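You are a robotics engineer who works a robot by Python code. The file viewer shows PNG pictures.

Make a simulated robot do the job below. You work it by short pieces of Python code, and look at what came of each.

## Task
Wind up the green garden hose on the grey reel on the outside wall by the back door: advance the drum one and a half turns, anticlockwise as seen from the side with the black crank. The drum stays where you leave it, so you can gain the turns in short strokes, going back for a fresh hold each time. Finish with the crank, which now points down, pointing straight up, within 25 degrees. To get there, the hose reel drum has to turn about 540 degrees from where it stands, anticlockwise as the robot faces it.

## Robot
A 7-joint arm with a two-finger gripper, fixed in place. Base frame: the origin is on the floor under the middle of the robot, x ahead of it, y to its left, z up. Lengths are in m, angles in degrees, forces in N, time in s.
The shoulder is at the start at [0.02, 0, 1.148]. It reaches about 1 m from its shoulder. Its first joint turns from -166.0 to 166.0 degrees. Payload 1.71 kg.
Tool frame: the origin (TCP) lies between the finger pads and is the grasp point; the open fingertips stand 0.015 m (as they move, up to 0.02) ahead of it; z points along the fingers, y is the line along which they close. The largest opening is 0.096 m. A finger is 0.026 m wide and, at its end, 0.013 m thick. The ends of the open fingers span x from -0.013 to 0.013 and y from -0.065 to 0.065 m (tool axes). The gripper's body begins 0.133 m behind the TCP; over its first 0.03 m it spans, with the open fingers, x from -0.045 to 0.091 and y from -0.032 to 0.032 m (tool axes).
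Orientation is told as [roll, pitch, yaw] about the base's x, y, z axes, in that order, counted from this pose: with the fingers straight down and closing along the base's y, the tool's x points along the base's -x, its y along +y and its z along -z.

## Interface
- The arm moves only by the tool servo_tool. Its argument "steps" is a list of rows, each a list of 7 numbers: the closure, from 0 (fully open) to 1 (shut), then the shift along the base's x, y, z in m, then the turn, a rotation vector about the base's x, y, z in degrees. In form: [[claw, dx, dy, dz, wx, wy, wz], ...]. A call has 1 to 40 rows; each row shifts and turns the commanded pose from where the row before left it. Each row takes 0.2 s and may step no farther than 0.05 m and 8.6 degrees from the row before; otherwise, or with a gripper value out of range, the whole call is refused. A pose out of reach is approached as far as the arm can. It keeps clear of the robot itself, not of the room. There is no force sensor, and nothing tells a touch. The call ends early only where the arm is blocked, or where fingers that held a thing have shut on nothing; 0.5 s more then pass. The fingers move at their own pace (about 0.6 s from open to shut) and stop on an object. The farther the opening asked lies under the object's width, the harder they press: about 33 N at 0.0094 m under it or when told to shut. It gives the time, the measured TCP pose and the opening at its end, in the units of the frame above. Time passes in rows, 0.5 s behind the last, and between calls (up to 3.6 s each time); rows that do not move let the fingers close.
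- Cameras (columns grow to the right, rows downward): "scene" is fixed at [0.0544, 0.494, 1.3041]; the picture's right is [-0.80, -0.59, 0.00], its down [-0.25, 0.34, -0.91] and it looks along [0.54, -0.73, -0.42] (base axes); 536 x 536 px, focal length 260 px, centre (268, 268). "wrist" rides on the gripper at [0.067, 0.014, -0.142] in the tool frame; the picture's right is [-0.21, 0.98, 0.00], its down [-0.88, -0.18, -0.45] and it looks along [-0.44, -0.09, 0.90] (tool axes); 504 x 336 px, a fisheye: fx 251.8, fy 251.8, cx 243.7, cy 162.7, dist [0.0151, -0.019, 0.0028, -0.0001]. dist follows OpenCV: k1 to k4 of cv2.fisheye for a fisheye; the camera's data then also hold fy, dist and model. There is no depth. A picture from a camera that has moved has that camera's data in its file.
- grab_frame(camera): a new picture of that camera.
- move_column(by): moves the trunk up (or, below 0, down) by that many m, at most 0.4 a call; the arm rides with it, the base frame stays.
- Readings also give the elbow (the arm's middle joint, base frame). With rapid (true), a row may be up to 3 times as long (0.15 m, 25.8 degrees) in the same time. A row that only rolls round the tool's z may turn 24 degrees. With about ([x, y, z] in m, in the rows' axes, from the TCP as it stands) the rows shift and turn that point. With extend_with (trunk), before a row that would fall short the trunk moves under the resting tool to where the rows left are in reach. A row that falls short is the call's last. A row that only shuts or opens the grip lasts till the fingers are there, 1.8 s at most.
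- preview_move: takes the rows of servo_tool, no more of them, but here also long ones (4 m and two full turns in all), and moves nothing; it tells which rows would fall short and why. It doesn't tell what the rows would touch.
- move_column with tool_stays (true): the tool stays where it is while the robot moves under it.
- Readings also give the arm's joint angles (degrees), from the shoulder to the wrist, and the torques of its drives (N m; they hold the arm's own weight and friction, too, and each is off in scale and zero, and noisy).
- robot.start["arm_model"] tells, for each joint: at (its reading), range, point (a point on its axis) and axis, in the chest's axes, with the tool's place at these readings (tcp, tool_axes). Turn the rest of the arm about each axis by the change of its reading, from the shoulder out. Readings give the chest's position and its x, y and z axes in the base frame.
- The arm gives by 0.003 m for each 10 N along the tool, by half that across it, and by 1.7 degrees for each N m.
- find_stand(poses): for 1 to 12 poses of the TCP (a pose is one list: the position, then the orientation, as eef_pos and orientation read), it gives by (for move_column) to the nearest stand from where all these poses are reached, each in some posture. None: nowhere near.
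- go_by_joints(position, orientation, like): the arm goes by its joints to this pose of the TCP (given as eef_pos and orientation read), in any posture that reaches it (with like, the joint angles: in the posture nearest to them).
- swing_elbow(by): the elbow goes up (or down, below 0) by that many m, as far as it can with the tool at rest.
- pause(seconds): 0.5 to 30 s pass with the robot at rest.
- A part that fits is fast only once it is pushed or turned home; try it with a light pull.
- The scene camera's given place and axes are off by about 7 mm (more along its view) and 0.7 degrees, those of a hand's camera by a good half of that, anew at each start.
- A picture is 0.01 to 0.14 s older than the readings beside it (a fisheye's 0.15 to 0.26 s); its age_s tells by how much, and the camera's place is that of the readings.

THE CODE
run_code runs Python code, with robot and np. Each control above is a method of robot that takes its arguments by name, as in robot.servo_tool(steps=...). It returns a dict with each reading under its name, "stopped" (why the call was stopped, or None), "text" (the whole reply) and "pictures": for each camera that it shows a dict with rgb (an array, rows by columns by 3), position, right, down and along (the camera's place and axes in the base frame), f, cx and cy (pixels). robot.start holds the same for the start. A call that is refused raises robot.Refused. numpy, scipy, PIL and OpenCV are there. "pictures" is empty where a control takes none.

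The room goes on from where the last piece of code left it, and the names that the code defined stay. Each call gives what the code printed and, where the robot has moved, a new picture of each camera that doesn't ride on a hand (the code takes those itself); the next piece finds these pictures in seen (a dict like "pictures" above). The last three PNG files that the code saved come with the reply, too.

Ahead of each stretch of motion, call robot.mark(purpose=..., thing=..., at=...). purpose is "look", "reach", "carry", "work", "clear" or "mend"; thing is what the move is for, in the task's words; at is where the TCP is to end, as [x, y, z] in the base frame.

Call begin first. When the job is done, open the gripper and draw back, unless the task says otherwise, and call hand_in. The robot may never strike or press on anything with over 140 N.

Request:
begin()

```text
The code runs in /workdir/runs/start0.
time_s: 0.0
eef_pos: [0.514, 0.1698, 0.9633]
orientation: [0.0, 0.1, -0.1]
width: 0.096
joint angles: [-23.0, 33.9, -4.6, 106.0, 3.6, 39.4, 16.5]
joint torques: [-1.99, -26.4, 1.04, -5.52, -0.29, -0.07, 0.06]
elbow: [0.2578, 0.0968, 1.4628]
trunk travel left (down, up): [-0.228, 0.158]
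chest position: [0.0187, 0.0007, 1.1483]
chest axes: [[0.9999, -0.0001, -0.0167], [0.0001, 1.0, 0.0], [0.0167, 0.0, 0.9999]]
at 0 s; pictures: scene
```

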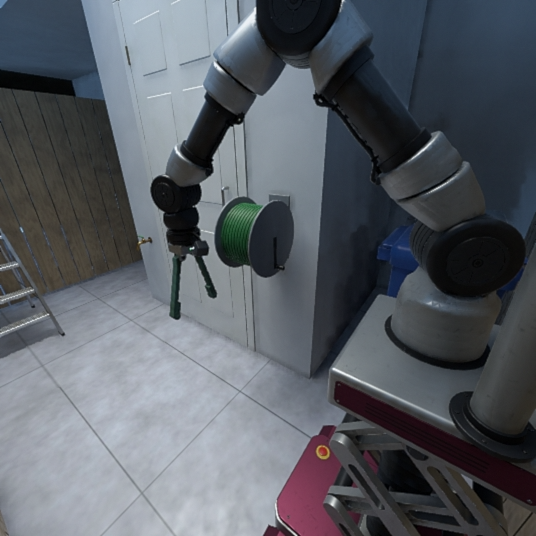

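```python
from PIL import Image
import cv2, json
print(robot.start.keys())
print(robot.start['text'])
print(robot.start['arm_model'])
s=robot.grab_frame(camera='scene'); w=robot.grab_frame(camera='wrist')
S0=s['pictures']['scene']; W0=w['pictures']['wrist']
print({k:v for k,v in S0.items() if k!='rgb'})
print({k:v for k,v in W0.items() if k!='rgb'})
Image.fromarray(S0['rgb']).crop((190,170,320,300)).resize((1040,1040),Image.BICUBIC).save('s0.png')
Image.fromarray(W0['rgb']).resize((1008,672),Image.BICUBIC).save('w0.png')
Image.fromarray(S0['rgb']).resize((1072,1072),Image.BICUBIC).save('s0f.png')
```

```text
dict_keys(['stopped', 'text', 'time_s', 'eef_pos', 'orientation', 'width', 'joint angles', 'joint torques', 'elbow', 'trunk travel left (down, up)', 'chest position', 'chest axes', 'pictures', 'arm_model'])
time_s: 0.0
eef_pos: [0.514, 0.1698, 0.9633]
orientation: [0.0, 0.1, -0.1]
width: 0.096
joint angles: [-23.0, 33.9, -4.6, 106.0, 3.6, 39.4, 16.5]
joint torques: [-1.99, -26.4, 1.04, -5.52, -0.29, -0.07, 0.06]
elbow: [0.2578, 0.0968, 1.4628]
trunk travel left (down, up): [-0.228, 0.158]
chest position: [0.0187, 0.0007, 1.1483]
chest axes: [[0.9999, -0.0001, -0.0167], [0.0001, 1.0, 0.0], [0.0167, 0.0, 0.9999]]
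{'at': [-23.03, 33.86, -4.56, 105.98, 3.64, 39.45, 16.49], 'range': [[-164.0, 164.0], [-84.0, 118.0], [-147.0, 147.0], [2.0, 147.0], [-164.0, 164.0], [-115.0, 115.0], [-172.0, 172.0]], 'point': [[0.0037, 0.0, -0.1689], [0.0009, 0.0, 0.0005], [0.0611, 0.0263, 0.1018], [0.2326, 0.0973, 0.3172], [0.328, 0.1276, 0.2613], [0.4734, 0.1691, 0.0887], [0.4757, 0.1692, 0.0188]], 'axis': [[0.0166, 0.0, -0.9999], [-0.3911, 0.9203, -0.0065], [0.4989, 0.2179, 0.8388], [-0.3284, 0.9432, -0.0497], [0.6337, 0.1809, -0.7522], [-0.2833, 0.959, -0.008], [0.032, 0.0011, -0.9995]], 'slides': [False, False, False, False, False, False, False], 'tcp': [0.4816, 0.1694, -0.1681], 'tool_axes': [[-0.9995, 0.0004, -0.032], [0.0004, 1.0, 0.0011], [0.032, 0.0011, -0.9995]]}
{'position': array([0.0544, 0.494 , 1.3041]), 'right': array([-0.8037, -0.595 ,  0.    ]), 'down': array([-0.2518,  0.3401, -0.9061]), 'along': array([ 0.5391, -0.7282, -0.4232]), 'f': 260.4, 'cx': 268.0, 'cy': 268.0, 'age_s': 0.044}
{'position': array([0.4467, 0.1832, 1.1062]), 'right': array([0.2066, 0.9785, 0.0016]), 'down': array([ 0.8768, -0.1858,  0.4435]), 'along': array([ 0.4343, -0.0903, -0.8963]), 'f': 251.8, 'cx': 243.7, 'cy': 162.7, 'fy': 251.8, 'dist': array([ 0.0151, -0.019 ,  0.0028, -0.0001]), 'model': 'fisheye', 'age_s': 0.249}
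at 0 s; pictures: s0.png, w0.png, s0f.png
```

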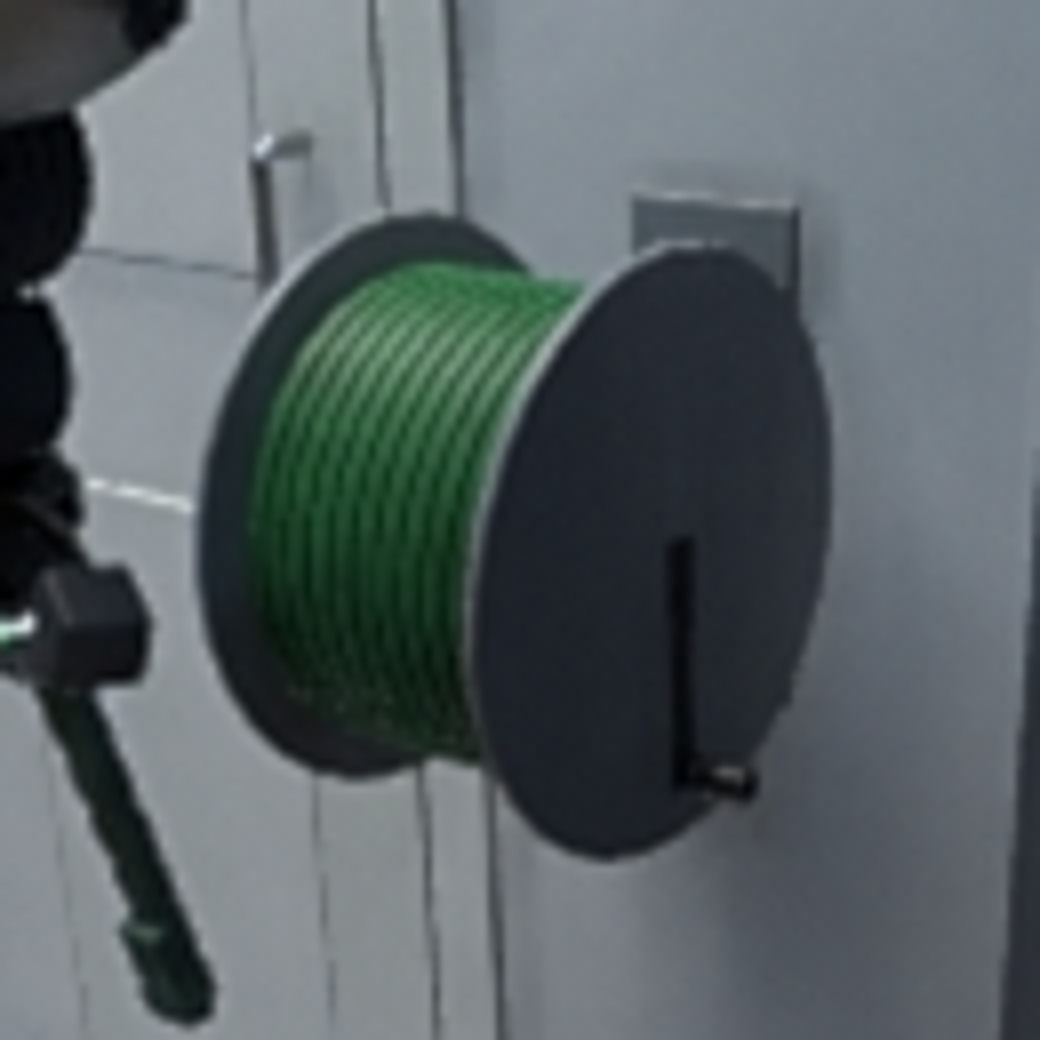

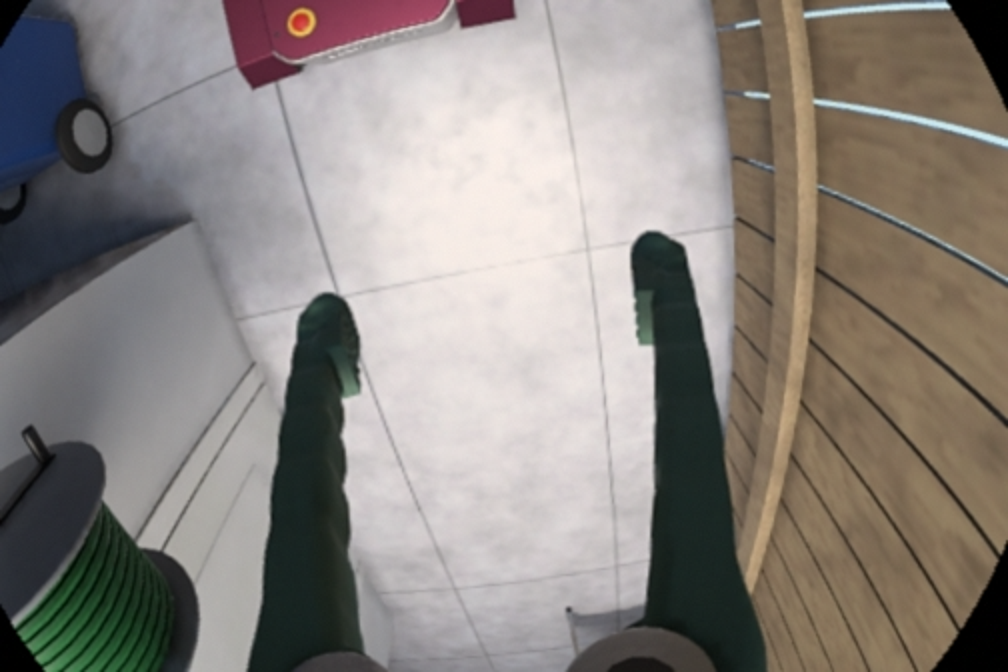

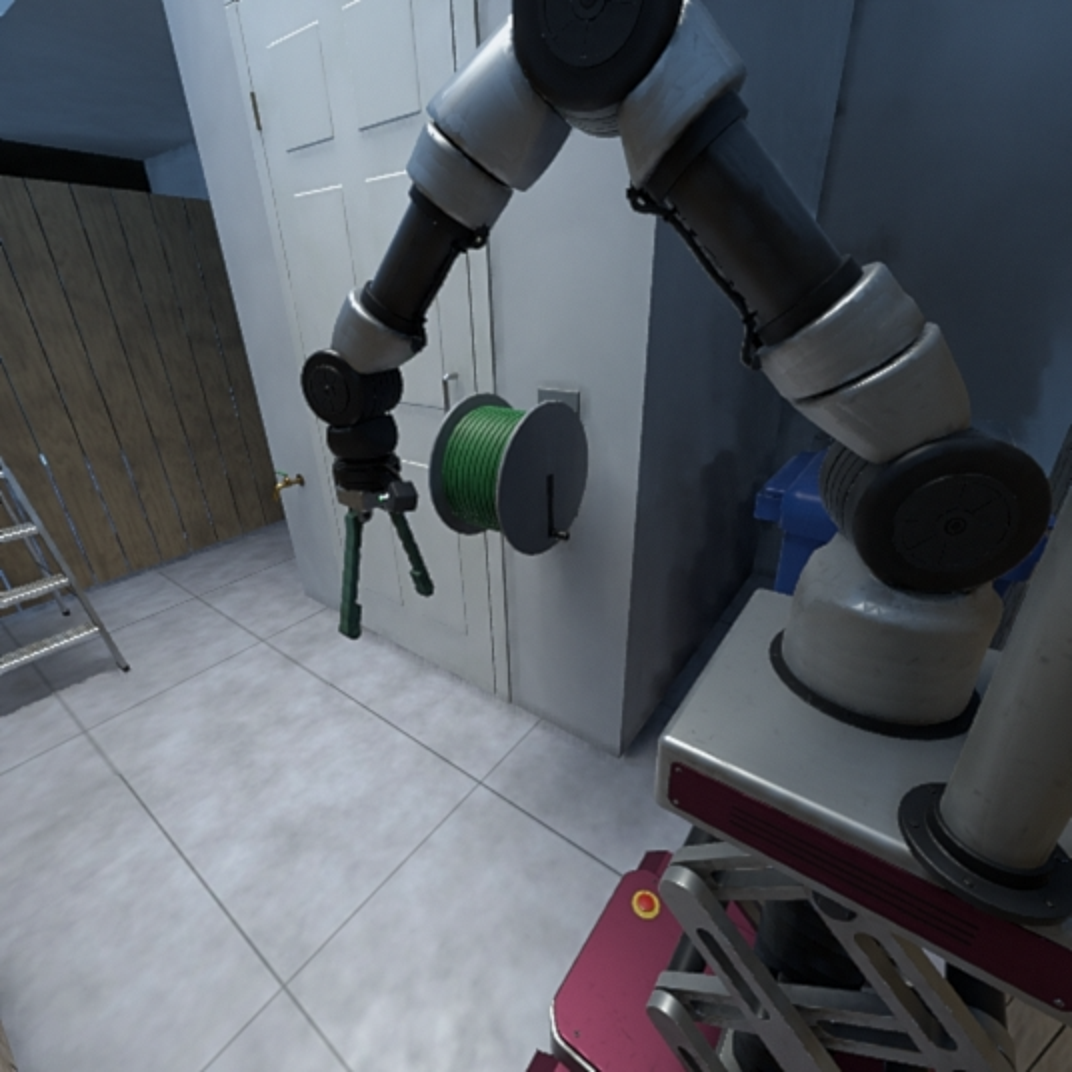

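```python
def ray(P,u,v):
    if P.get('model')=='fisheye':
        K=np.array([[P['f'],0,P['cx']],[0,P['fy'],P['cy']],[0,0,1.]])
        xd=(u-P['cx'])/P['f']; yd=(v-P['cy'])/P['fy']; td=np.hypot(xd,yd); th=td;k=P['dist']
        for i in range(20): th=td/(1+k[0]*th**2+k[1]*th**4+k[2]*th**6+k[3]*th**8)
        d=np.array([np.sin(th)*xd/td,np.sin(th)*yd/td,np.cos(th)])
    else:
        d=np.array([(u-P['cx'])/P['f'],(v-P['cy'])/P['f'],1.])
    d=d[0]*P['right']+d[1]*P['down']+d[2]*P['along']
    return np.array(P['position']),d/np.linalg.norm(d)
def proj(P,X):
    X=np.atleast_2d(X)-P['position']
    x,y,z=X@P['right'],X@P['down'],X@P['along']
    if P.get('model')=='fisheye':
        r=np.hypot(x,y);th=np.arctan2(r,z);k=P['dist']
        td=th*(1+k[0]*th**2+k[1]*th**4+k[2]*th**6+k[3]*th**8)
        return np.c_[P['cx']+P['f']*td*x/r,P['cy']+P['fy']*td*y/r]
    return np.c_[P['cx']+P['f']*x/z,P['cy']+P['f']*y/z]
def tri(rs):
    A=np.zeros((3,3));b=np.zeros(3)
    for o,d in rs:
        M=np.eye(3)-np.outer(d,d);A+=M;b+=M@o
    X=np.linalg.solve(A,b)
    return X,[np.linalg.norm(np.cross(X-o,d)) for o,d in rs]
def floor(P,u,v,z=0):
    o,d=ray(P,u,v);return o+d*(z-o[2])/d[2]
np.set_printoptions(precision=4,suppress=True)
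for p in [(621,756),(511,703),(307,594),(481,782),(284,987),(86,731),(264,641),(541,720)]:
    print(p,floor(S0,p[0]/2,p[1]/2))
for p in [(192,220),(255,362),(238,319),(588,249),(734,228),(618,570)]:
    print('w',p,floor(W0,p[0]/2,p[1]/2))
print(tri([ray(S0,190+748/8,170+783/8),ray(W0,29/2,431/2)]))
print(tri([ray(S0,190+690/8,170+772/8),ray(W0,46/2,460/2)]))
def crop(P,box,sc,name,gamma=1.0):
    im=(255*(P['rgb']/255.)**gamma).astype(np.uint8)
    Image.fromarray(im).crop(box).resize(((box[2]-box[0])*sc,(box[3]-box[1])*sc),Image.BICUBIC).save(name)
crop(W0,(0,200,120,336),8,'w0.png',0.6)
crop(S0,(255,225,305,285),16,'s0.png',0.5)
```

```text
(621, 756) [ 0.5423 -0.6089  0.    ]
(511, 703) [ 0.9624 -0.5851  0.    ]
(307, 594) [ 2.2053 -0.5727  0.    ]
(481, 782) [ 0.8282 -0.2793  0.    ]
(284, 987) [0.8209 0.3366 0.    ]
(86, 731) [2.003  0.3456 0.    ]
(264, 641) [ 2.009  -0.2569  0.    ]
(541, 720) [ 0.8306 -0.5828  0.    ]
w (192, 220) [ 0.5397 -0.5933  0.    ]
w (255, 362) [ 0.9601 -0.5749  0.    ]
w (238, 319) [ 0.8275 -0.5695  0.    ]
w (588, 249) [0.8374 0.3414 0.    ]
w (734, 228) [0.8479 0.7156 0.    ]
w (618, 570) [2.076  0.3372 0.    ]
(array([ 0.6109, -0.3686,  0.8195]), [np.float64(0.006254117353323408), np.float64(0.006254117353323582)])
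(array([ 0.6529, -0.375 ,  0.8148]), [np.float64(0.003765735173054974), np.float64(0.0037657351730550127)])
at 0 s; pictures: w0.png, s0.png
```

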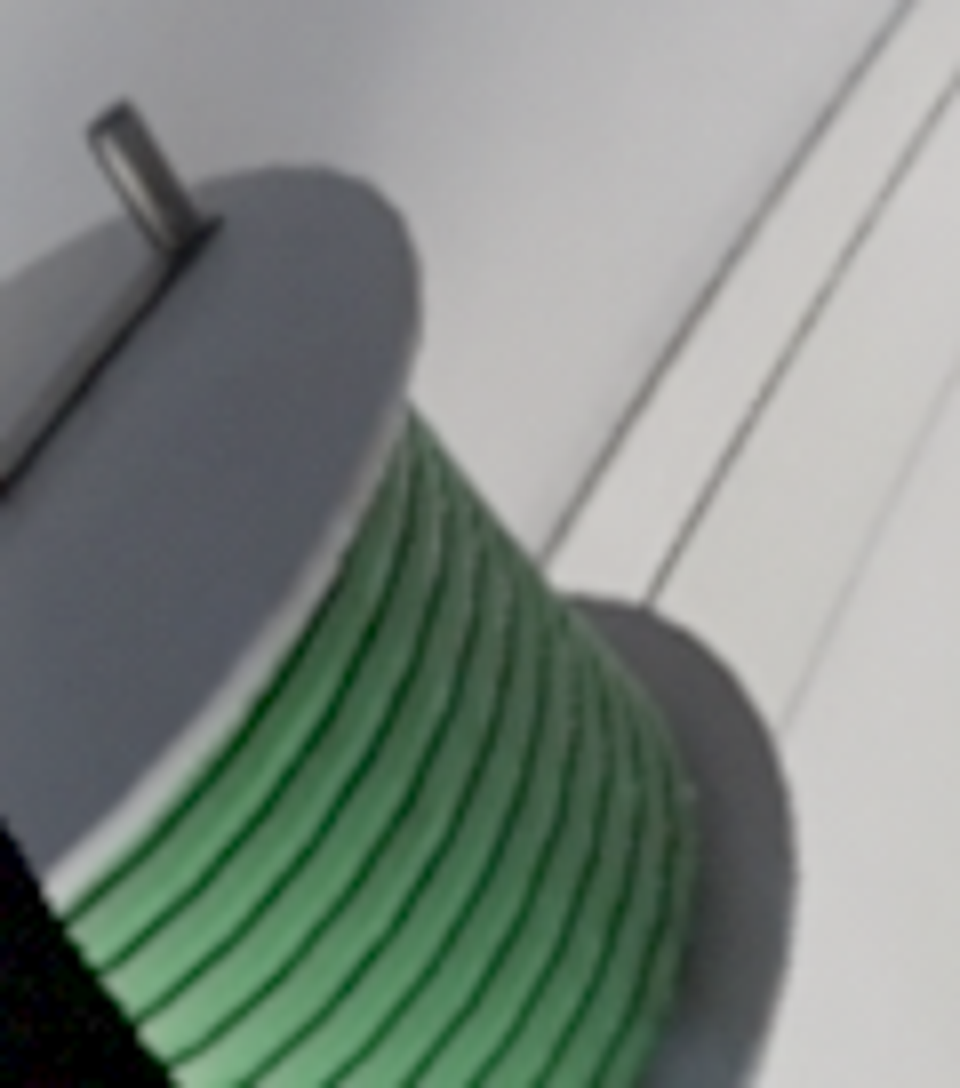

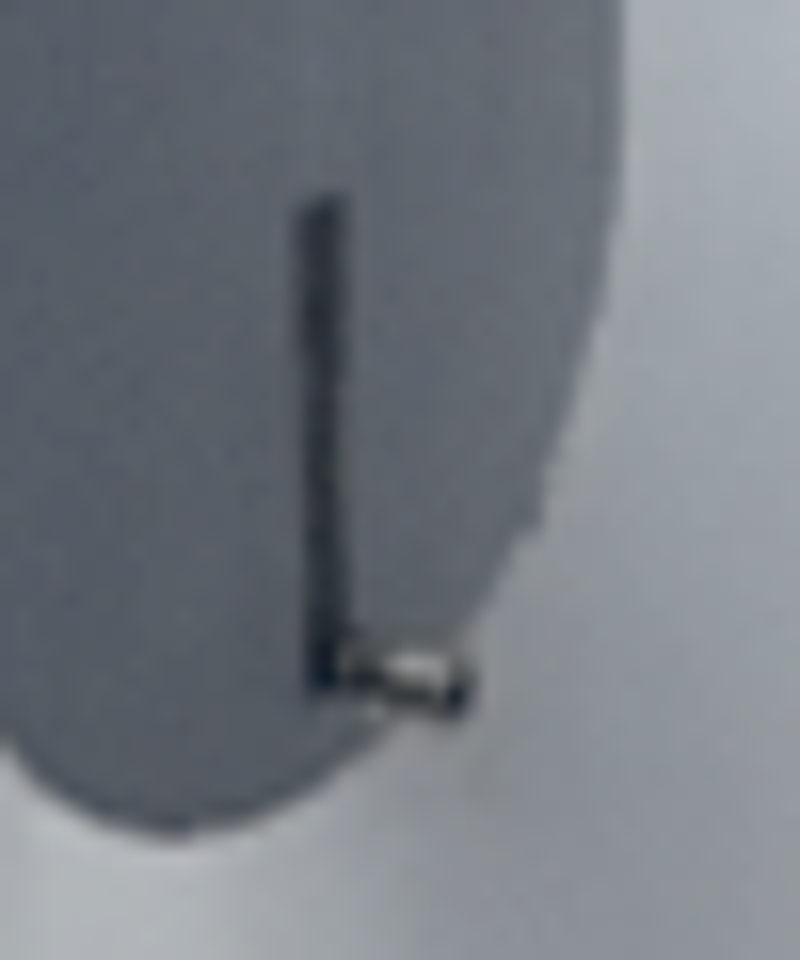

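```python
from scipy.optimize import least_squares
from scipy.spatial.transform import Rotation as Rot
from scipy.ndimage import map_coordinates, gaussian_filter
front_s=np.array([(695,247),(760,268),(800,325),(825,400),(833,480),(822,590),(790,700),(660,846),(605,859),(540,835),(495,765),(474,670),(480,560),(508,450),(560,345),(625,272)])/8+[190,170]
front_w=np.array([(310,165),(380,190),(418,260),(418,340),(240,178),(330,535),(220,715),(100,835)])/8+[0,200]
back_s=np.array([(430,213),(340,240),(262,320),(215,420),(197,540),(215,660),(280,752),(350,778),(500,240)])/8+[190,170]
back_w=np.array([(600,594),(700,635),(770,740),(797,880),(780,1020)])/8+[0,200]
def circ(c,r,yaw=0,n=720):
    a=np.linspace(0,2*np.pi,n);e1=np.array([-np.sin(yaw),np.cos(yaw),0])
    return c+r*(np.outer(np.cos(a),e1)+np.outer(np.sin(a),[0,0,1]))
def dist(P,pts,C):
    q=proj(P,C);return np.min(np.linalg.norm(pts[:,None]-q[None],axis=2),1)
def res(p):
    c=p[:3];r=p[3];L=p[4];yaw=p[5];ax=np.array([np.cos(yaw),np.sin(yaw),0])
    return np.r_[dist(S0,front_s,circ(c,r,yaw,4000)),dist(W0,front_w,circ(c,r,yaw,4000)),dist(S0,back_s,circ(c+L*ax,r,yaw,4000)),dist(W0,back_w,circ(c+L*ax,r,yaw,4000))]
r=least_squares(res,[0.67,-0.37,0.95,0.17,0.22,0.01],diff_step=1e-3);print(r.x,np.sqrt(np.mean(r.fun**2)))
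def onx(P,u,v,x):
    o,d=ray(P,u,v);return o+d*(x-o[0])/d[0]
print(tri([ray(S0,255+458/16,225+690/16),ray(W0,108/8,200+115/8)]))
print(tri([ray(S0,255+335/16,225+665/16),ray(W0,188/8,200+240/8)]))
print(onx(S0,255+322/16,225+200/16,r.x[0]-0.01),onx(S0,255+325/16,225+692/16,r.x[0]-0.01))
for ori in ([0,-90,0],[90,0,90],[-90,0,-90]):
    R=Rot.from_euler('xyz',ori,degrees=True).as_matrix()@np.diag([-1,1,-1]);print(ori,R.T)
    print(robot.find_stand(poses=[[0.63,-0.372+0.135*np.sin(a),0.95-0.135*np.cos(a)]+ori for a in np.arange(8)*np.pi/4])['text'])
```

```text
[ 0.6507 -0.3524  0.9448  0.1629  0.1784  0.0004] 0.6334949280757498
(array([ 0.6052, -0.3612,  0.8234]), [np.float64(0.005538808343824596), np.float64(0.005538808343824681)])
(array([ 0.6528, -0.3724,  0.8153]), [np.float64(0.0040075743907350666), np.float64(0.0040075743907349165)])
[ 0.6407 -0.3473  0.964 ] [ 0.6407 -0.3515  0.8225]
[0, -90, 0] [[-0.  0. -1.]
 [ 0.  1.  0.]
 [ 1.  0. -0.]]
by: -0.2
[90, 0, 90] [[-0. -1.  0.]
 [-0.  0.  1.]
 [-1.  0. -0.]]
by: None
[-90, 0, -90] [[-0.  1.  0.]
 [ 0.  0. -1.]
 [-1. -0. -0.]]
by: None
at 0 s; pictures: scene
```

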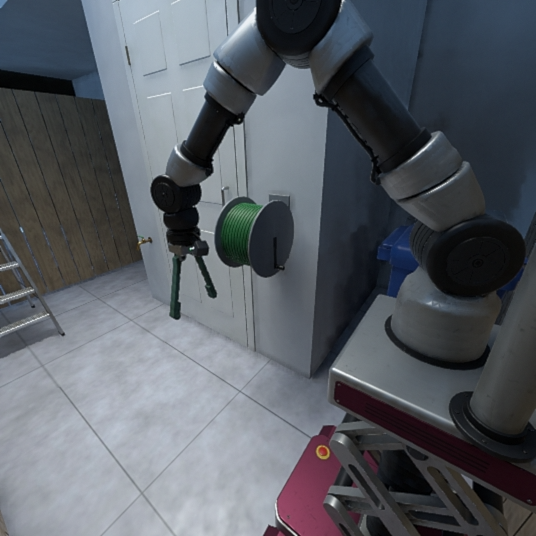

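```python
AM=robot.start['arm_model']
def fk(q,chest=None,axes=None):
    chest=np.array(robot.start['chest position']) if chest is None else np.array(chest)
    A=np.array(robot.start['chest axes'] if axes is None else axes).T
    R=np.eye(3);t=np.zeros(3);pts=[]
    for i in range(7):
        p=np.array(AM['point'][i]);a=np.array(AM['axis'][i]);a=a/np.linalg.norm(a)
        pts.append(chest+A@(R@p+t))
        Ri=Rot.from_rotvec(a*np.radians(q[i]-AM['at'][i])).as_matrix()
        t=R@(p-Ri@p)+t;R=R@Ri
    return chest+A@(R@np.array(AM['tcp'])+t),A@R@np.array(AM['tool_axes']).T,np.array(pts)
D=np.diag([-1.,1,-1])
def o2R(o): return Rot.from_euler('xyz',o,degrees=True).as_matrix()@D
def R2o(R): return Rot.from_matrix(R@D).as_euler('xyz',degrees=True)
q0=np.array(robot.start['joint angles']);print(fk(q0))
rng=np.array(AM['range'])
def ik(p,R,q,dz=0):
    ch=np.array(robot.start['chest position'])+[0,0,dz]
    def f(x):
        pp,RR,_=fk(x,ch)
        return np.r_[(pp-p)*1000,np.degrees(Rot.from_matrix(RR@R.T).as_rotvec())*5,(x-q)*0.02]
    r=least_squares(f,np.clip(q,rng[:,0]+.01,rng[:,1]-.01),bounds=(rng[:,0],rng[:,1]));return r.x,np.linalg.norm(r.fun[:6]),fk(r.x,ch)[2]
p0=np.array(robot.start['eef_pos']);R0=o2R(robot.start['orientation'])
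Rg=o2R([0,-90,0])
for dz in (0,-0.1,-0.2):
    q=q0.copy();pg=np.array([0.62,-0.355,0.82]);rv=Rot.from_matrix(Rg@R0.T).as_rotvec()
    for s in np.linspace(0,1,10):
        q,e,pts=ik(p0+(pg-p0)*s,Rot.from_rotvec(rv*s).as_matrix()@R0,q,dz)
    print('dz',dz)
    for a in np.radians(np.arange(0,361,45)):
        q,e,pts=ik(np.array([0.62,-0.355-0.127*np.sin(a),0.947-0.127*np.cos(a)]),Rg,q,dz);print(np.round(q),round(e,1),pts[3])
rows=[[0,*(pg-p0),*np.degrees(rv)]]
pp=pg
for a in np.radians(np.arange(20,541,20)):
    pn=np.array([0.62,-0.355-0.127*np.sin(a),0.947-0.127*np.cos(a)]);rows.append([0,*(pn-pp),0,0,0]);pp=pn
print(robot.preview_move(steps=np.array(rows).tolist())['text'])
```

```text
(array([0.4976, 0.1693, 0.9717]), array([[-0.9999,  0.0013,  0.0154],
       [ 0.0012,  1.    ,  0.0002],
       [-0.0154,  0.0002, -0.9999]]), array([[0.0196, 0.0007, 0.9794],
       [0.0196, 0.0007, 1.1488],
       [0.0816, 0.027 , 1.249 ],
       [0.2568, 0.0979, 1.4614],
       [0.3513, 0.1281, 1.4038],
       [0.4937, 0.1692, 1.2287],
       [0.4948, 0.1693, 1.1587]]))
dz 0
[ 42.  85.  -5.  86. -42. -87.  10.] 0.0 [ 0.3175 -0.2726  1.1464]
[ 47.  84.  -9.  75. -47. -82.  21.] 0.0 [ 0.2924 -0.2976  1.1551]
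[ 48.  74. -11.  78. -51. -80.  28.] 0.0 [ 0.2808 -0.2993  1.2212]
[ 45.  61. -11.  91. -51. -79.  28.] 0.0 [ 0.2763 -0.2656  1.312 ]
[ 39.  51.  -9. 108. -45. -80.  20.] 0.0 [ 0.2779 -0.216   1.372 ]
[ 33.  53.  -6. 118. -36. -86.   9.] 0.0 [ 0.3057 -0.1886  1.3627]
[ 31.  65.  -4. 116. -32. -93.   2.] 0.0 [ 0.3463 -0.195   1.2846]
[ 33.  78.  -5. 103. -34. -94.   3.] 0.0 [ 0.3531 -0.2233  1.1941]
[ 39.  85.  -9.  86. -39. -89.  12.] 0.0 [ 0.3289 -0.2596  1.1442]
dz -0.1
[ 49.  71.   5.  98. -49. -80.   5.] 0.0 [ 0.2772 -0.2962  1.1433]
[ 53.  70.   1.  86. -56. -75.  19.] 0.0 [ 0.2544 -0.3123  1.1505]
[ 55.  62.  -0.  84. -59. -71.  29.] 0.0 [ 0.2357 -0.3028  1.2059]
[ 53.  49.   1.  94. -59. -68.  31.] 0.0 [ 0.219  -0.2612  1.2836]
[ 48.  39.   3. 109. -51. -67.  23.] 0.0 [ 0.2097 -0.2074  1.3387]
[ 41.  39.   5. 121. -40. -72.  11.] 0.0 [ 0.2322 -0.1832  1.3394]
[ 38.  50.   6. 123. -35. -82.   0.] 0.0 [ 0.2843 -0.2032  1.2765]
[ 40.  64.   3. 113. -39. -86.  -0.] 0.0 [ 0.3089 -0.2428  1.1918]
[ 45.  71.  -1.  98. -46. -83.   8.] 0.0 [ 0.2954 -0.2792  1.1441]
dz -0.2
[ 70.  64.  33. 106. -57. -58.  -5.] 0.0 [ 0.1664 -0.3457  1.0968]
[ 72.  63.  30.  92. -69. -54.  14.] 0.0 [ 0.1517 -0.3481  1.1049]
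[ 73.  55.  30.  87. -75. -50.  29.] 0.0 [ 0.1395 -0.3281  1.1512]
[ 74.  44.  33.  92. -72. -47.  33.] 0.0 [ 0.1239 -0.2839  1.2164]
[ 72.  33.  35. 106. -59. -47.  25.] 0.0 [ 0.1172 -0.2256  1.2693]
[ 65.  30.  34. 119. -43. -53.   9.] 0.0 [ 0.1366 -0.198   1.2809]
[ 59.  40.  31. 125. -36. -63.  -5.] 0.0 [ 0.1843 -0.2315  1.2358]
[ 59.  53.  27. 119. -43. -68.  -9.] 0.0 [ 0.2118 -0.285   1.1607]
[ 63.  60.  22. 106. -54. -65.   1.] 0.0 [ 0.2019 -0.3187  1.1168]
every row is in reach
at 0 s; pictures: scene
```

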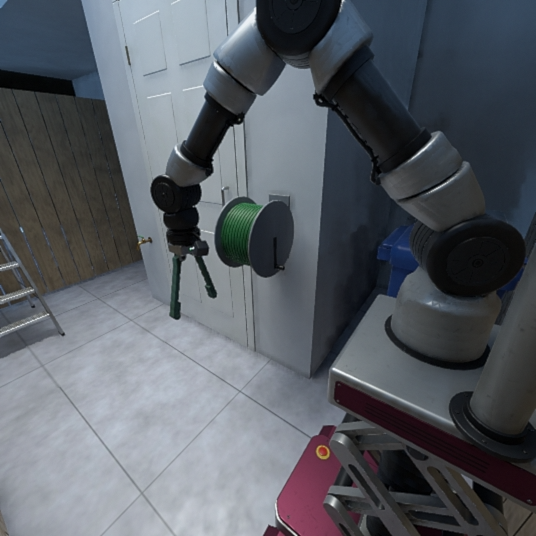

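```python
cmd_p=p0.copy();cmd_R=R0.copy();claw=0.0
def plan(p,R,c,n):
    s=np.linspace(0,1,n+1);s=0.5*s+0.5*(3*s**2-2*s**3)
    rv=np.degrees(Rot.from_matrix(R@cmd_R.T).as_rotvec())
    return [[float(claw+(c-claw)*s[i+1]),*map(float,(np.array(p)-cmd_p)*(s[i+1]-s[i])),*map(float,rv*(s[i+1]-s[i]))] for i in range(n)]
def go(p,R,c,n):
    global cmd_p,cmd_R,claw
    rows=plan(p,R,c,n);r=robot.servo_tool(steps=rows);cmd_p=np.array(p,float);cmd_R=R;claw=c;print(r['text']);return r
pre=[0.53,-0.36,0.82]
pv=robot.preview_move(steps=plan(pre,Rg,0.35,18))['text'];print(pv)
if 'every row is in reach' in pv:
    robot.mark(purpose='reach',thing='black crank of the hose reel',at=pre)
    r1=go(pre,Rg,0.35,18)
    W1=robot.grab_frame(camera='wrist')['pictures']['wrist']
    print({k:v for k,v in W1.items() if k!='rgb'})
    crop(W1,(0,0,504,336),3,'w1.png',0.7)
```

```text
every row is in reach
time_s: 5.0
eef_pos: [0.5292, -0.3604, 0.8194]
orientation: [-34.5, -89.7, 34.6]
width: 0.0619
joint angles: [50.0, 83.0, -7.6, 99.3, -50.9, -98.0, 2.9]
joint torques: [-1.54, -30.24, 1.02, -1.53, -0.27, -0.89, 0.11]
elbow: [0.2753, -0.3144, 1.1618]
joints allow a turn about the tool's z of: [180.0, -200.0]
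trunk travel left (down, up): [-0.228, 0.158]
chest position: [0.0201, -0.0, 1.1494]
chest axes: [[0.9999, 0.0, -0.0166], [0.0, 1.0, 0.0], [0.0166, 0.0, 0.9999]]
{'position': array([ 0.3859, -0.3461,  0.7521]), 'right': array([-0.0011,  0.9789,  0.2043]), 'down': array([-0.4427, -0.1837,  0.8777]), 'along': array([ 0.8967, -0.0894,  0.4335]), 'f': 251.8, 'cx': 243.7, 'cy': 162.7, 'fy': 251.8, 'dist': array([ 0.0151, -0.019 ,  0.0028, -0.0001]), 'model': 'fisheye', 'age_s': 0.225}
at 5 s; pictures: scene, w1.png
```

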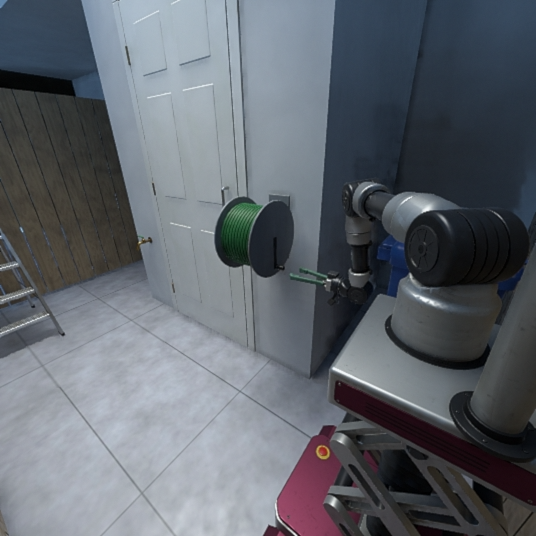

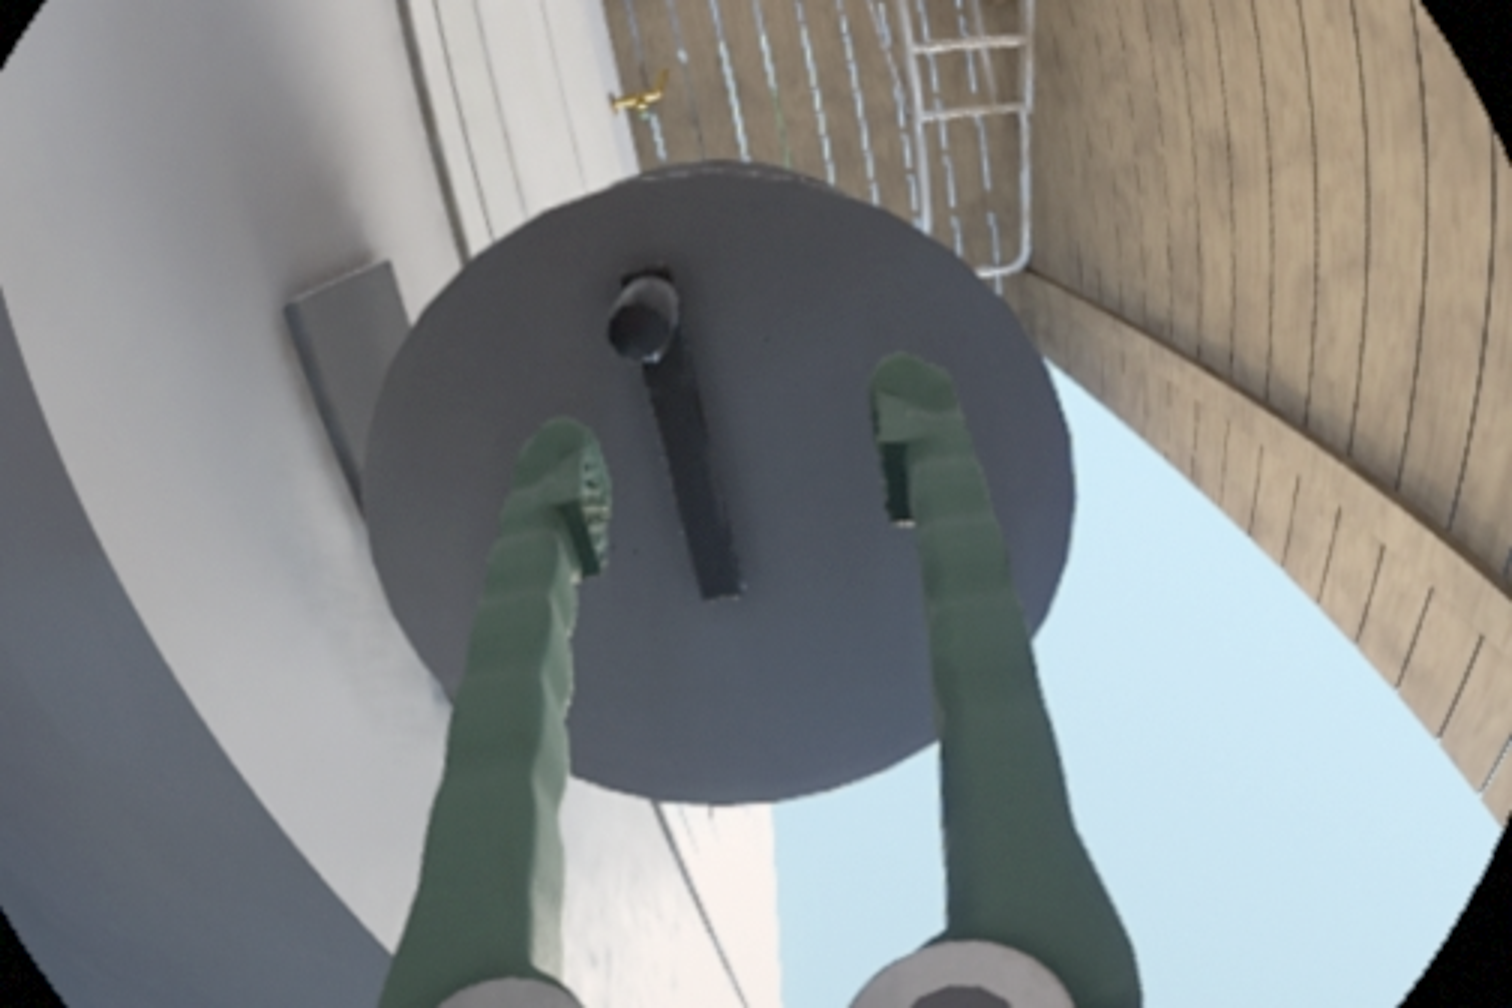

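```python
S1=seen['scene']
crop(W1,(160,70,340,215),6,'w1.png',0.6)
crop(S1,(260,240,350,310),12,'s1.png',0.6)
print('tcp in wrist',proj(W1,r1['eef_pos'])*3, proj(W1,np.array(r1['eef_pos'])+[[0,0.031,0],[0,-0.031,0],[0.017,0.031,0],[0.017,-0.031,0]])*3)
print('scene',(proj(S1,np.array(r1['eef_pos'])+[[0.017,0.037,0],[0.017,-0.037,0]])-[260,240])*12)
print('scene0',(proj(S0,p0+[[0,0.056,-0.015],[0,-0.056,-0.015]]))*2)
print(tri([ray(S0,255+458/16,225+690/16),ray(W0,108/8,200+115/8),ray(W1,639/3,331/3)]))
print(tri([ray(W0,108/8,200+115/8),ray(W1,639/3,331/3)]))
print(tri([ray(W0,188/8,200+240/8),ray(W1,652/3,301/3)]))
```

```text
tcp in wrist [[729.1682 479.8178]] [[874.1476 452.5644]
 [589.1044 506.3475]
 [861.3832 422.9452]
 [601.0102 472.9904]]
scene [[363.1539 445.549 ]
 [473.2057 370.0188]]
scene0 [[351.9438 637.2813]
 [425.5767 595.667 ]]
(array([ 0.6177, -0.3873,  0.8075]), [np.float64(0.008126682079754541), np.float64(0.006091833910897082), np.float64(0.003395224141648618)])
(array([ 0.613 , -0.3859,  0.8035]), [np.float64(0.0005305972399796815), np.float64(0.0005305972399795446)])
(array([ 0.6583, -0.3861,  0.8033]), [np.float64(0.00016892774958844763), np.float64(0.00016892774958858465)])
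at 5 s; pictures: w1.png, s1.png
```

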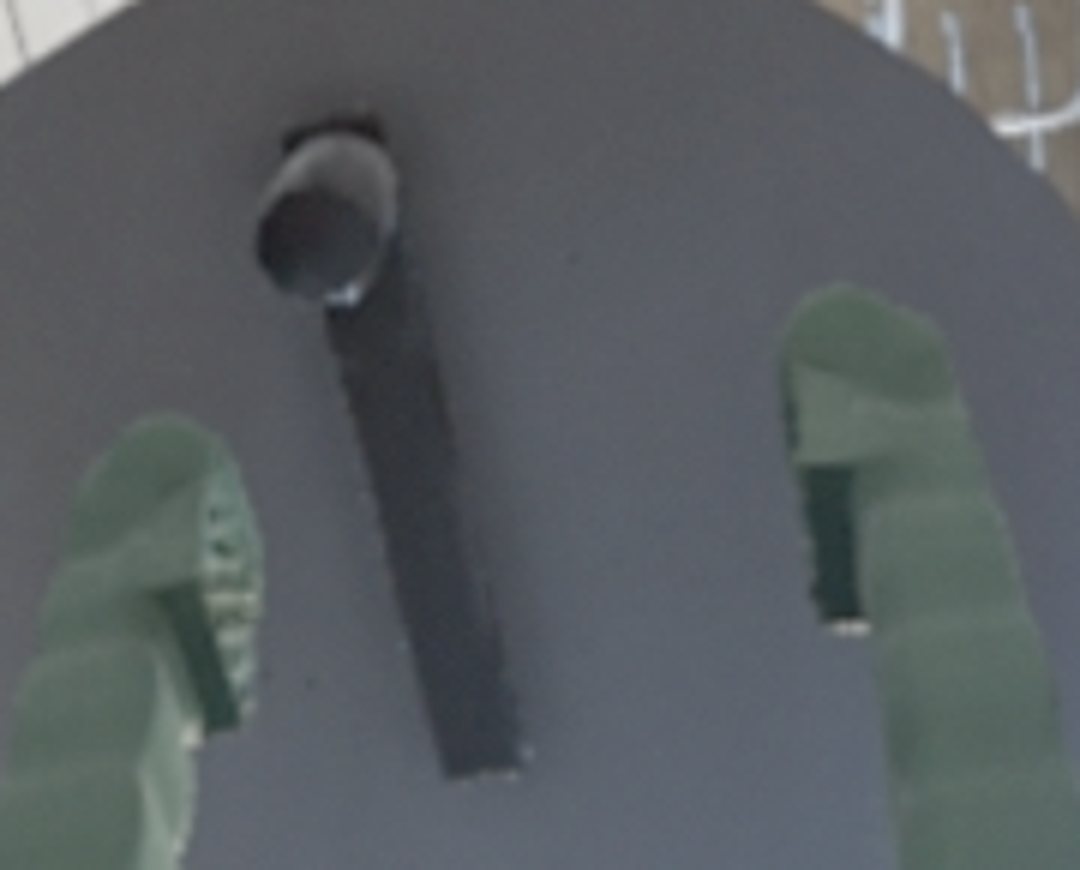

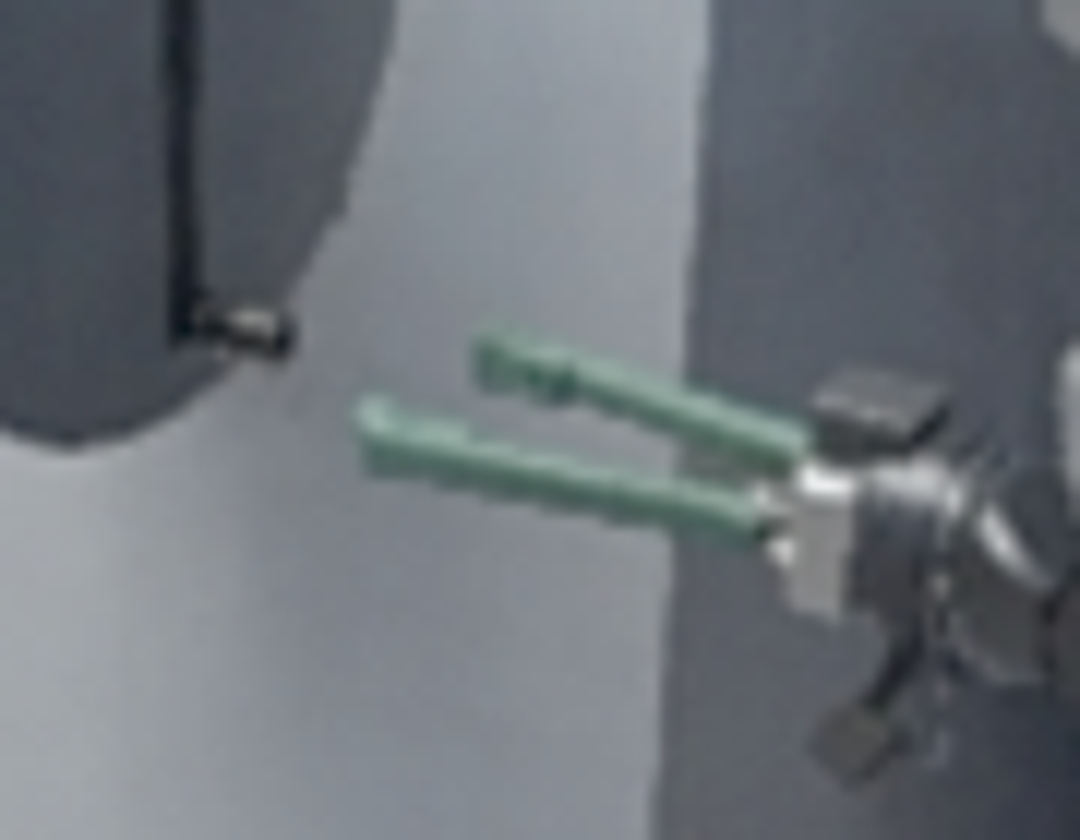

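```python
def adj(P,e):
    A=np.array([P['right'],P['down'],P['along']]).T
    B=A@Rot.from_rotvec(e[3:]).as_matrix()
    Q=dict(P);Q['position']=P['position']+A@e[:3];Q['right'],Q['down'],Q['along']=B.T;return Q
def refine(P,pts,cen,w=2.5):
    im=gaussian_filter(P['rgb'].astype(float),(0.6,0.6,0));out=[]
    for p in pts:
        n=(p-cen)/np.linalg.norm(p-cen);t=np.linspace(-w,w,41);q=p-0.5+np.outer(t,n)
        v=np.array([map_coordinates(im[...,c],[q[:,1],q[:,0]],order=3) for c in range(3)])
        g=np.linalg.norm(np.gradient(v,axis=1),axis=0);out.append(p+t[g.argmax()]*n)
    return np.array(out)
fw1=np.array([(570,203),(500,240),(440,293),(372,420),(368,540),(385,615),(420,680),(600,787),(690,803),(800,797),(870,777),(925,750),(1045,615),(1068,550),(1075,480),(1062,400),(1020,320),(960,258),(880,208)])/3
fw1=refine(W1,fw1,np.array([240,162.]))
floorobs=[((621,756),(192,220)),((511,703),(255,362)),((284,987),(588,249)),((541,720),(238,319))]
def cdist(P,pts,c,r):
    q=proj(P,circ(c,r,0,361));out=[]
    for p in pts:
        i=np.linalg.norm(q[:-1]-p,axis=1).argmin();t=q[i+1]-q[i-1 if i else -2];t/=np.linalg.norm(t);d=p-q[i];out.append(t[0]*d[1]-t[1]*d[0])
    return np.array(out)
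tcp1=np.array(r1['eef_pos'])
def res(p,off):
    c=p[:3];R_,L,rc,xt,xb,a=p[3:9];ew=p[9:15];es=p[15:21]
    s=adj(S0,es);w0=adj(W0,ew);w1=adj(W1,ew)
    for Q in (s,w0,w1): Q['cx']+=off;Q['cy']+=off
    kt=np.array([xt,c[1]-rc*np.sin(a),c[2]-rc*np.cos(a)]);kb=kt.copy();kb[0]=xb
    o=[cdist(s,front_s,c,R_)/.6,cdist(w0,front_w,c,R_)/.7,cdist(s,back_s,c+[L,0,0],R_)/.7,cdist(w0,back_w,c+[L,0,0],R_)/.8,cdist(w1,fw1,c,R_)/.5]
    o+=[(proj(s,kt)[0]-[255+458/16,225+690/16])/.6,(proj(s,kb)[0]-[255+335/16,225+665/16])/.8,(proj(w0,kt)[0]-[108/8,200+115/8])/.6,(proj(w0,kb)[0]-[188/8,230])/.8,(proj(w1,kt)[0]-[160+319/6,70+243/6])/.5,(proj(w1,kb)[0]-[160+343/6,70+186/6])/.7]
    o+=[((proj(s,tcp1+[[0.017,0.037,0],[0.017,-0.037,0]])-[260,240])-np.array([[366,432],[479,358]])/12).ravel()/.8]
    o+=[(proj(s,p0+[[0,0.056,-0.013],[0,-0.056,-0.013]])-np.array([[350/2,635/2],[190+188/8,170+1015/8]])).ravel()/1.0]
    for a_,b_ in floorobs:
        o.append((proj(w0,floor(s,a_[0]/2,a_[1]/2))[0]-np.array(b_)/2)/1.0)
    o+=[ew[:3]/0.003,ew[3:]/np.radians(.3),es[:3]/0.006,es[3:]/np.radians(.5),[a/np.radians(3)]]
    return np.concatenate(o)
for off in (0,0.5):
    f=least_squares(res,np.r_[0.67,-0.38,0.94,0.17,0.19,0.135,0.613,0.658,0,np.zeros(12)],args=(off,),x_scale=0.01)
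    sd=np.sqrt(np.diag(np.linalg.inv(f.jac.T@f.jac)))
    print(off,f.x[:9],'\n sd',sd[:9],'\n',f.x[9:15],f.x[15:],np.sqrt(np.mean(f.fun**2)))
    print(np.round(f.fun,1))
```

```text
0 [ 0.6714 -0.3883  0.9282  0.1681  0.191   0.1223  0.6187  0.6626 -0.0071] 
 sd [0.0013 0.0022 0.0015 0.0007 0.0015 0.0007 0.0018 0.0022 0.006 ] 
 [-0.0006  0.0014 -0.0025 -0.0014  0.003  -0.0057] [ 0.0019  0.0033  0.0014 -0.001  -0.0014  0.0157] 0.600978846587804
[ 0.1  0.2  0.9  0.5  0.1 -0.3 -1.1  0.5  0.8  0.2  0.  -0.3  0.1  0.2
  0.2 -0.3 -0.9 -0.2  0.  -0.7  0.1  0.5 -1.3  0.6  0.   0.3  0.1 -0.2
 -0.2 -0.3  0.1  0.4 -0.1 -0.7 -0.2  1.1  0.2 -0.9 -0.   0.1  0.2  0.6
  0.6  0.2 -3.2  0.1  0.5  0.6  0.4  0.3 -0.4  0.2 -0.3  0.1 -0.   0.2
 -0.3  0.5  1.3 -0.2  0.   0.5  0.5 -0.2 -0.2 -0.3  0.3  0.4 -0.1 -0.2
 -0.3 -0.6 -0.6  1.   0.3 -0.8 -0.3  0.4 -0.2 -0.2 -0.2 -0.2 -0.7 -0.2
  0.  -0.2  0.5 -0.8 -0.3  0.6 -1.1  0.3  0.5  0.2 -0.1 -0.2  1.8 -0.1]
0.5 [ 0.6713 -0.3882  0.9283  0.168   0.1909  0.1222  0.6184  0.6624 -0.0073] 
 sd [0.0013 0.0022 0.0015 0.0007 0.0015 0.0007 0.0018 0.0022 0.006 ] 
 [-0.0003  0.0017 -0.0026 -0.0029  0.0046 -0.006 ] [ 0.0018  0.0037  0.0014 -0.0025  0.0007  0.0154] 0.6130626981797401
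[ 0.1  0.2  0.9  0.5  0.1 -0.3 -1.1  0.6  0.8  0.2  0.  -0.3  0.1  0.2
  0.2 -0.3 -1.  -0.2  0.1 -0.8  0.   0.5 -1.3  0.6  0.1  0.3  0.2 -0.2
 -0.2 -0.3  0.1  0.4 -0.1 -0.7 -0.2  1.1  0.1 -0.9  0.   0.2  0.3  0.6
  0.6  0.2 -3.2  0.1  0.5  0.6  0.4  0.3 -0.4  0.2 -0.4  0.1 -0.1  0.2
 -0.3  0.5  1.3 -0.2  0.   0.5  0.5 -0.2 -0.1 -0.3  0.3  0.4 -0.1 -0.3
 -0.3 -0.7 -0.6  0.9  0.2 -0.8 -0.3  0.4 -0.2 -0.2 -0.1 -0.1 -0.7 -0.2
  0.  -0.1  0.6 -0.9 -0.5  0.9 -1.1  0.3  0.6  0.2 -0.3  0.1  1.8 -0.1]
at 5 s; pictures: none, as the robot has not moved
```

```python
fit0=f.x.copy()
g=np.array([0.633,-0.387,0.806])
def path(pts,c):
    global cmd_p,claw
    rows=[];pp=cmd_p.copy();cs=np.broadcast_to(c,len(pts))
    for p,ci in zip(pts,cs): rows.append([float(ci),*map(float,p-pp),0,0,0]);pp=np.array(p)
    r=robot.servo_tool(steps=rows);cmd_p=pp;claw=float(cs[-1]);print(r['text']);return r
robot.mark(purpose='reach',thing='black crank of the hose reel',at=g.tolist())
d=g-cmd_p
r2=path([cmd_p+d*[a,b,b] for a,b in [(.15,.35),(.37,.78),(.6,1),(.8,1),(.93,1),(1,1)]],np.linspace(0.37,0.5,6))
W2=robot.grab_frame(camera='wrist')['pictures']['wrist'];S2=robot.grab_frame(camera='scene')['pictures']['scene']
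crop(W2,(0,0,504,336),3,'w2.png',0.7);crop(W2,(180,100,310,210),8,'w2c.png',0.6);crop(S2,(250,230,340,300),12,'s2.png',0.6)
```

```text
time_s: 6.7
eef_pos: [0.6329, -0.3874, 0.8068]
orientation: [-176.4, -89.8, 176.2]
width: 0.0481
joint angles: [46.1, 87.0, -3.5, 80.2, -46.1, -84.8, 11.6]
joint torques: [-1.88, -33.47, 1.56, -3.73, 0.03, -0.9, 0.06]
elbow: [0.2989, -0.2927, 1.1313]
joints allow a turn about the tool's z of: [170.0, -240.0]
trunk travel left (down, up): [-0.228, 0.158]
chest position: [0.0202, -0.0, 1.1494]
chest axes: [[0.9999, 0.0, -0.0166], [0.0, 1.0, 0.0], [0.0166, 0.0, 0.9999]]
at 7 s; pictures: scene, w2.png, w2c.png, s2.png
```

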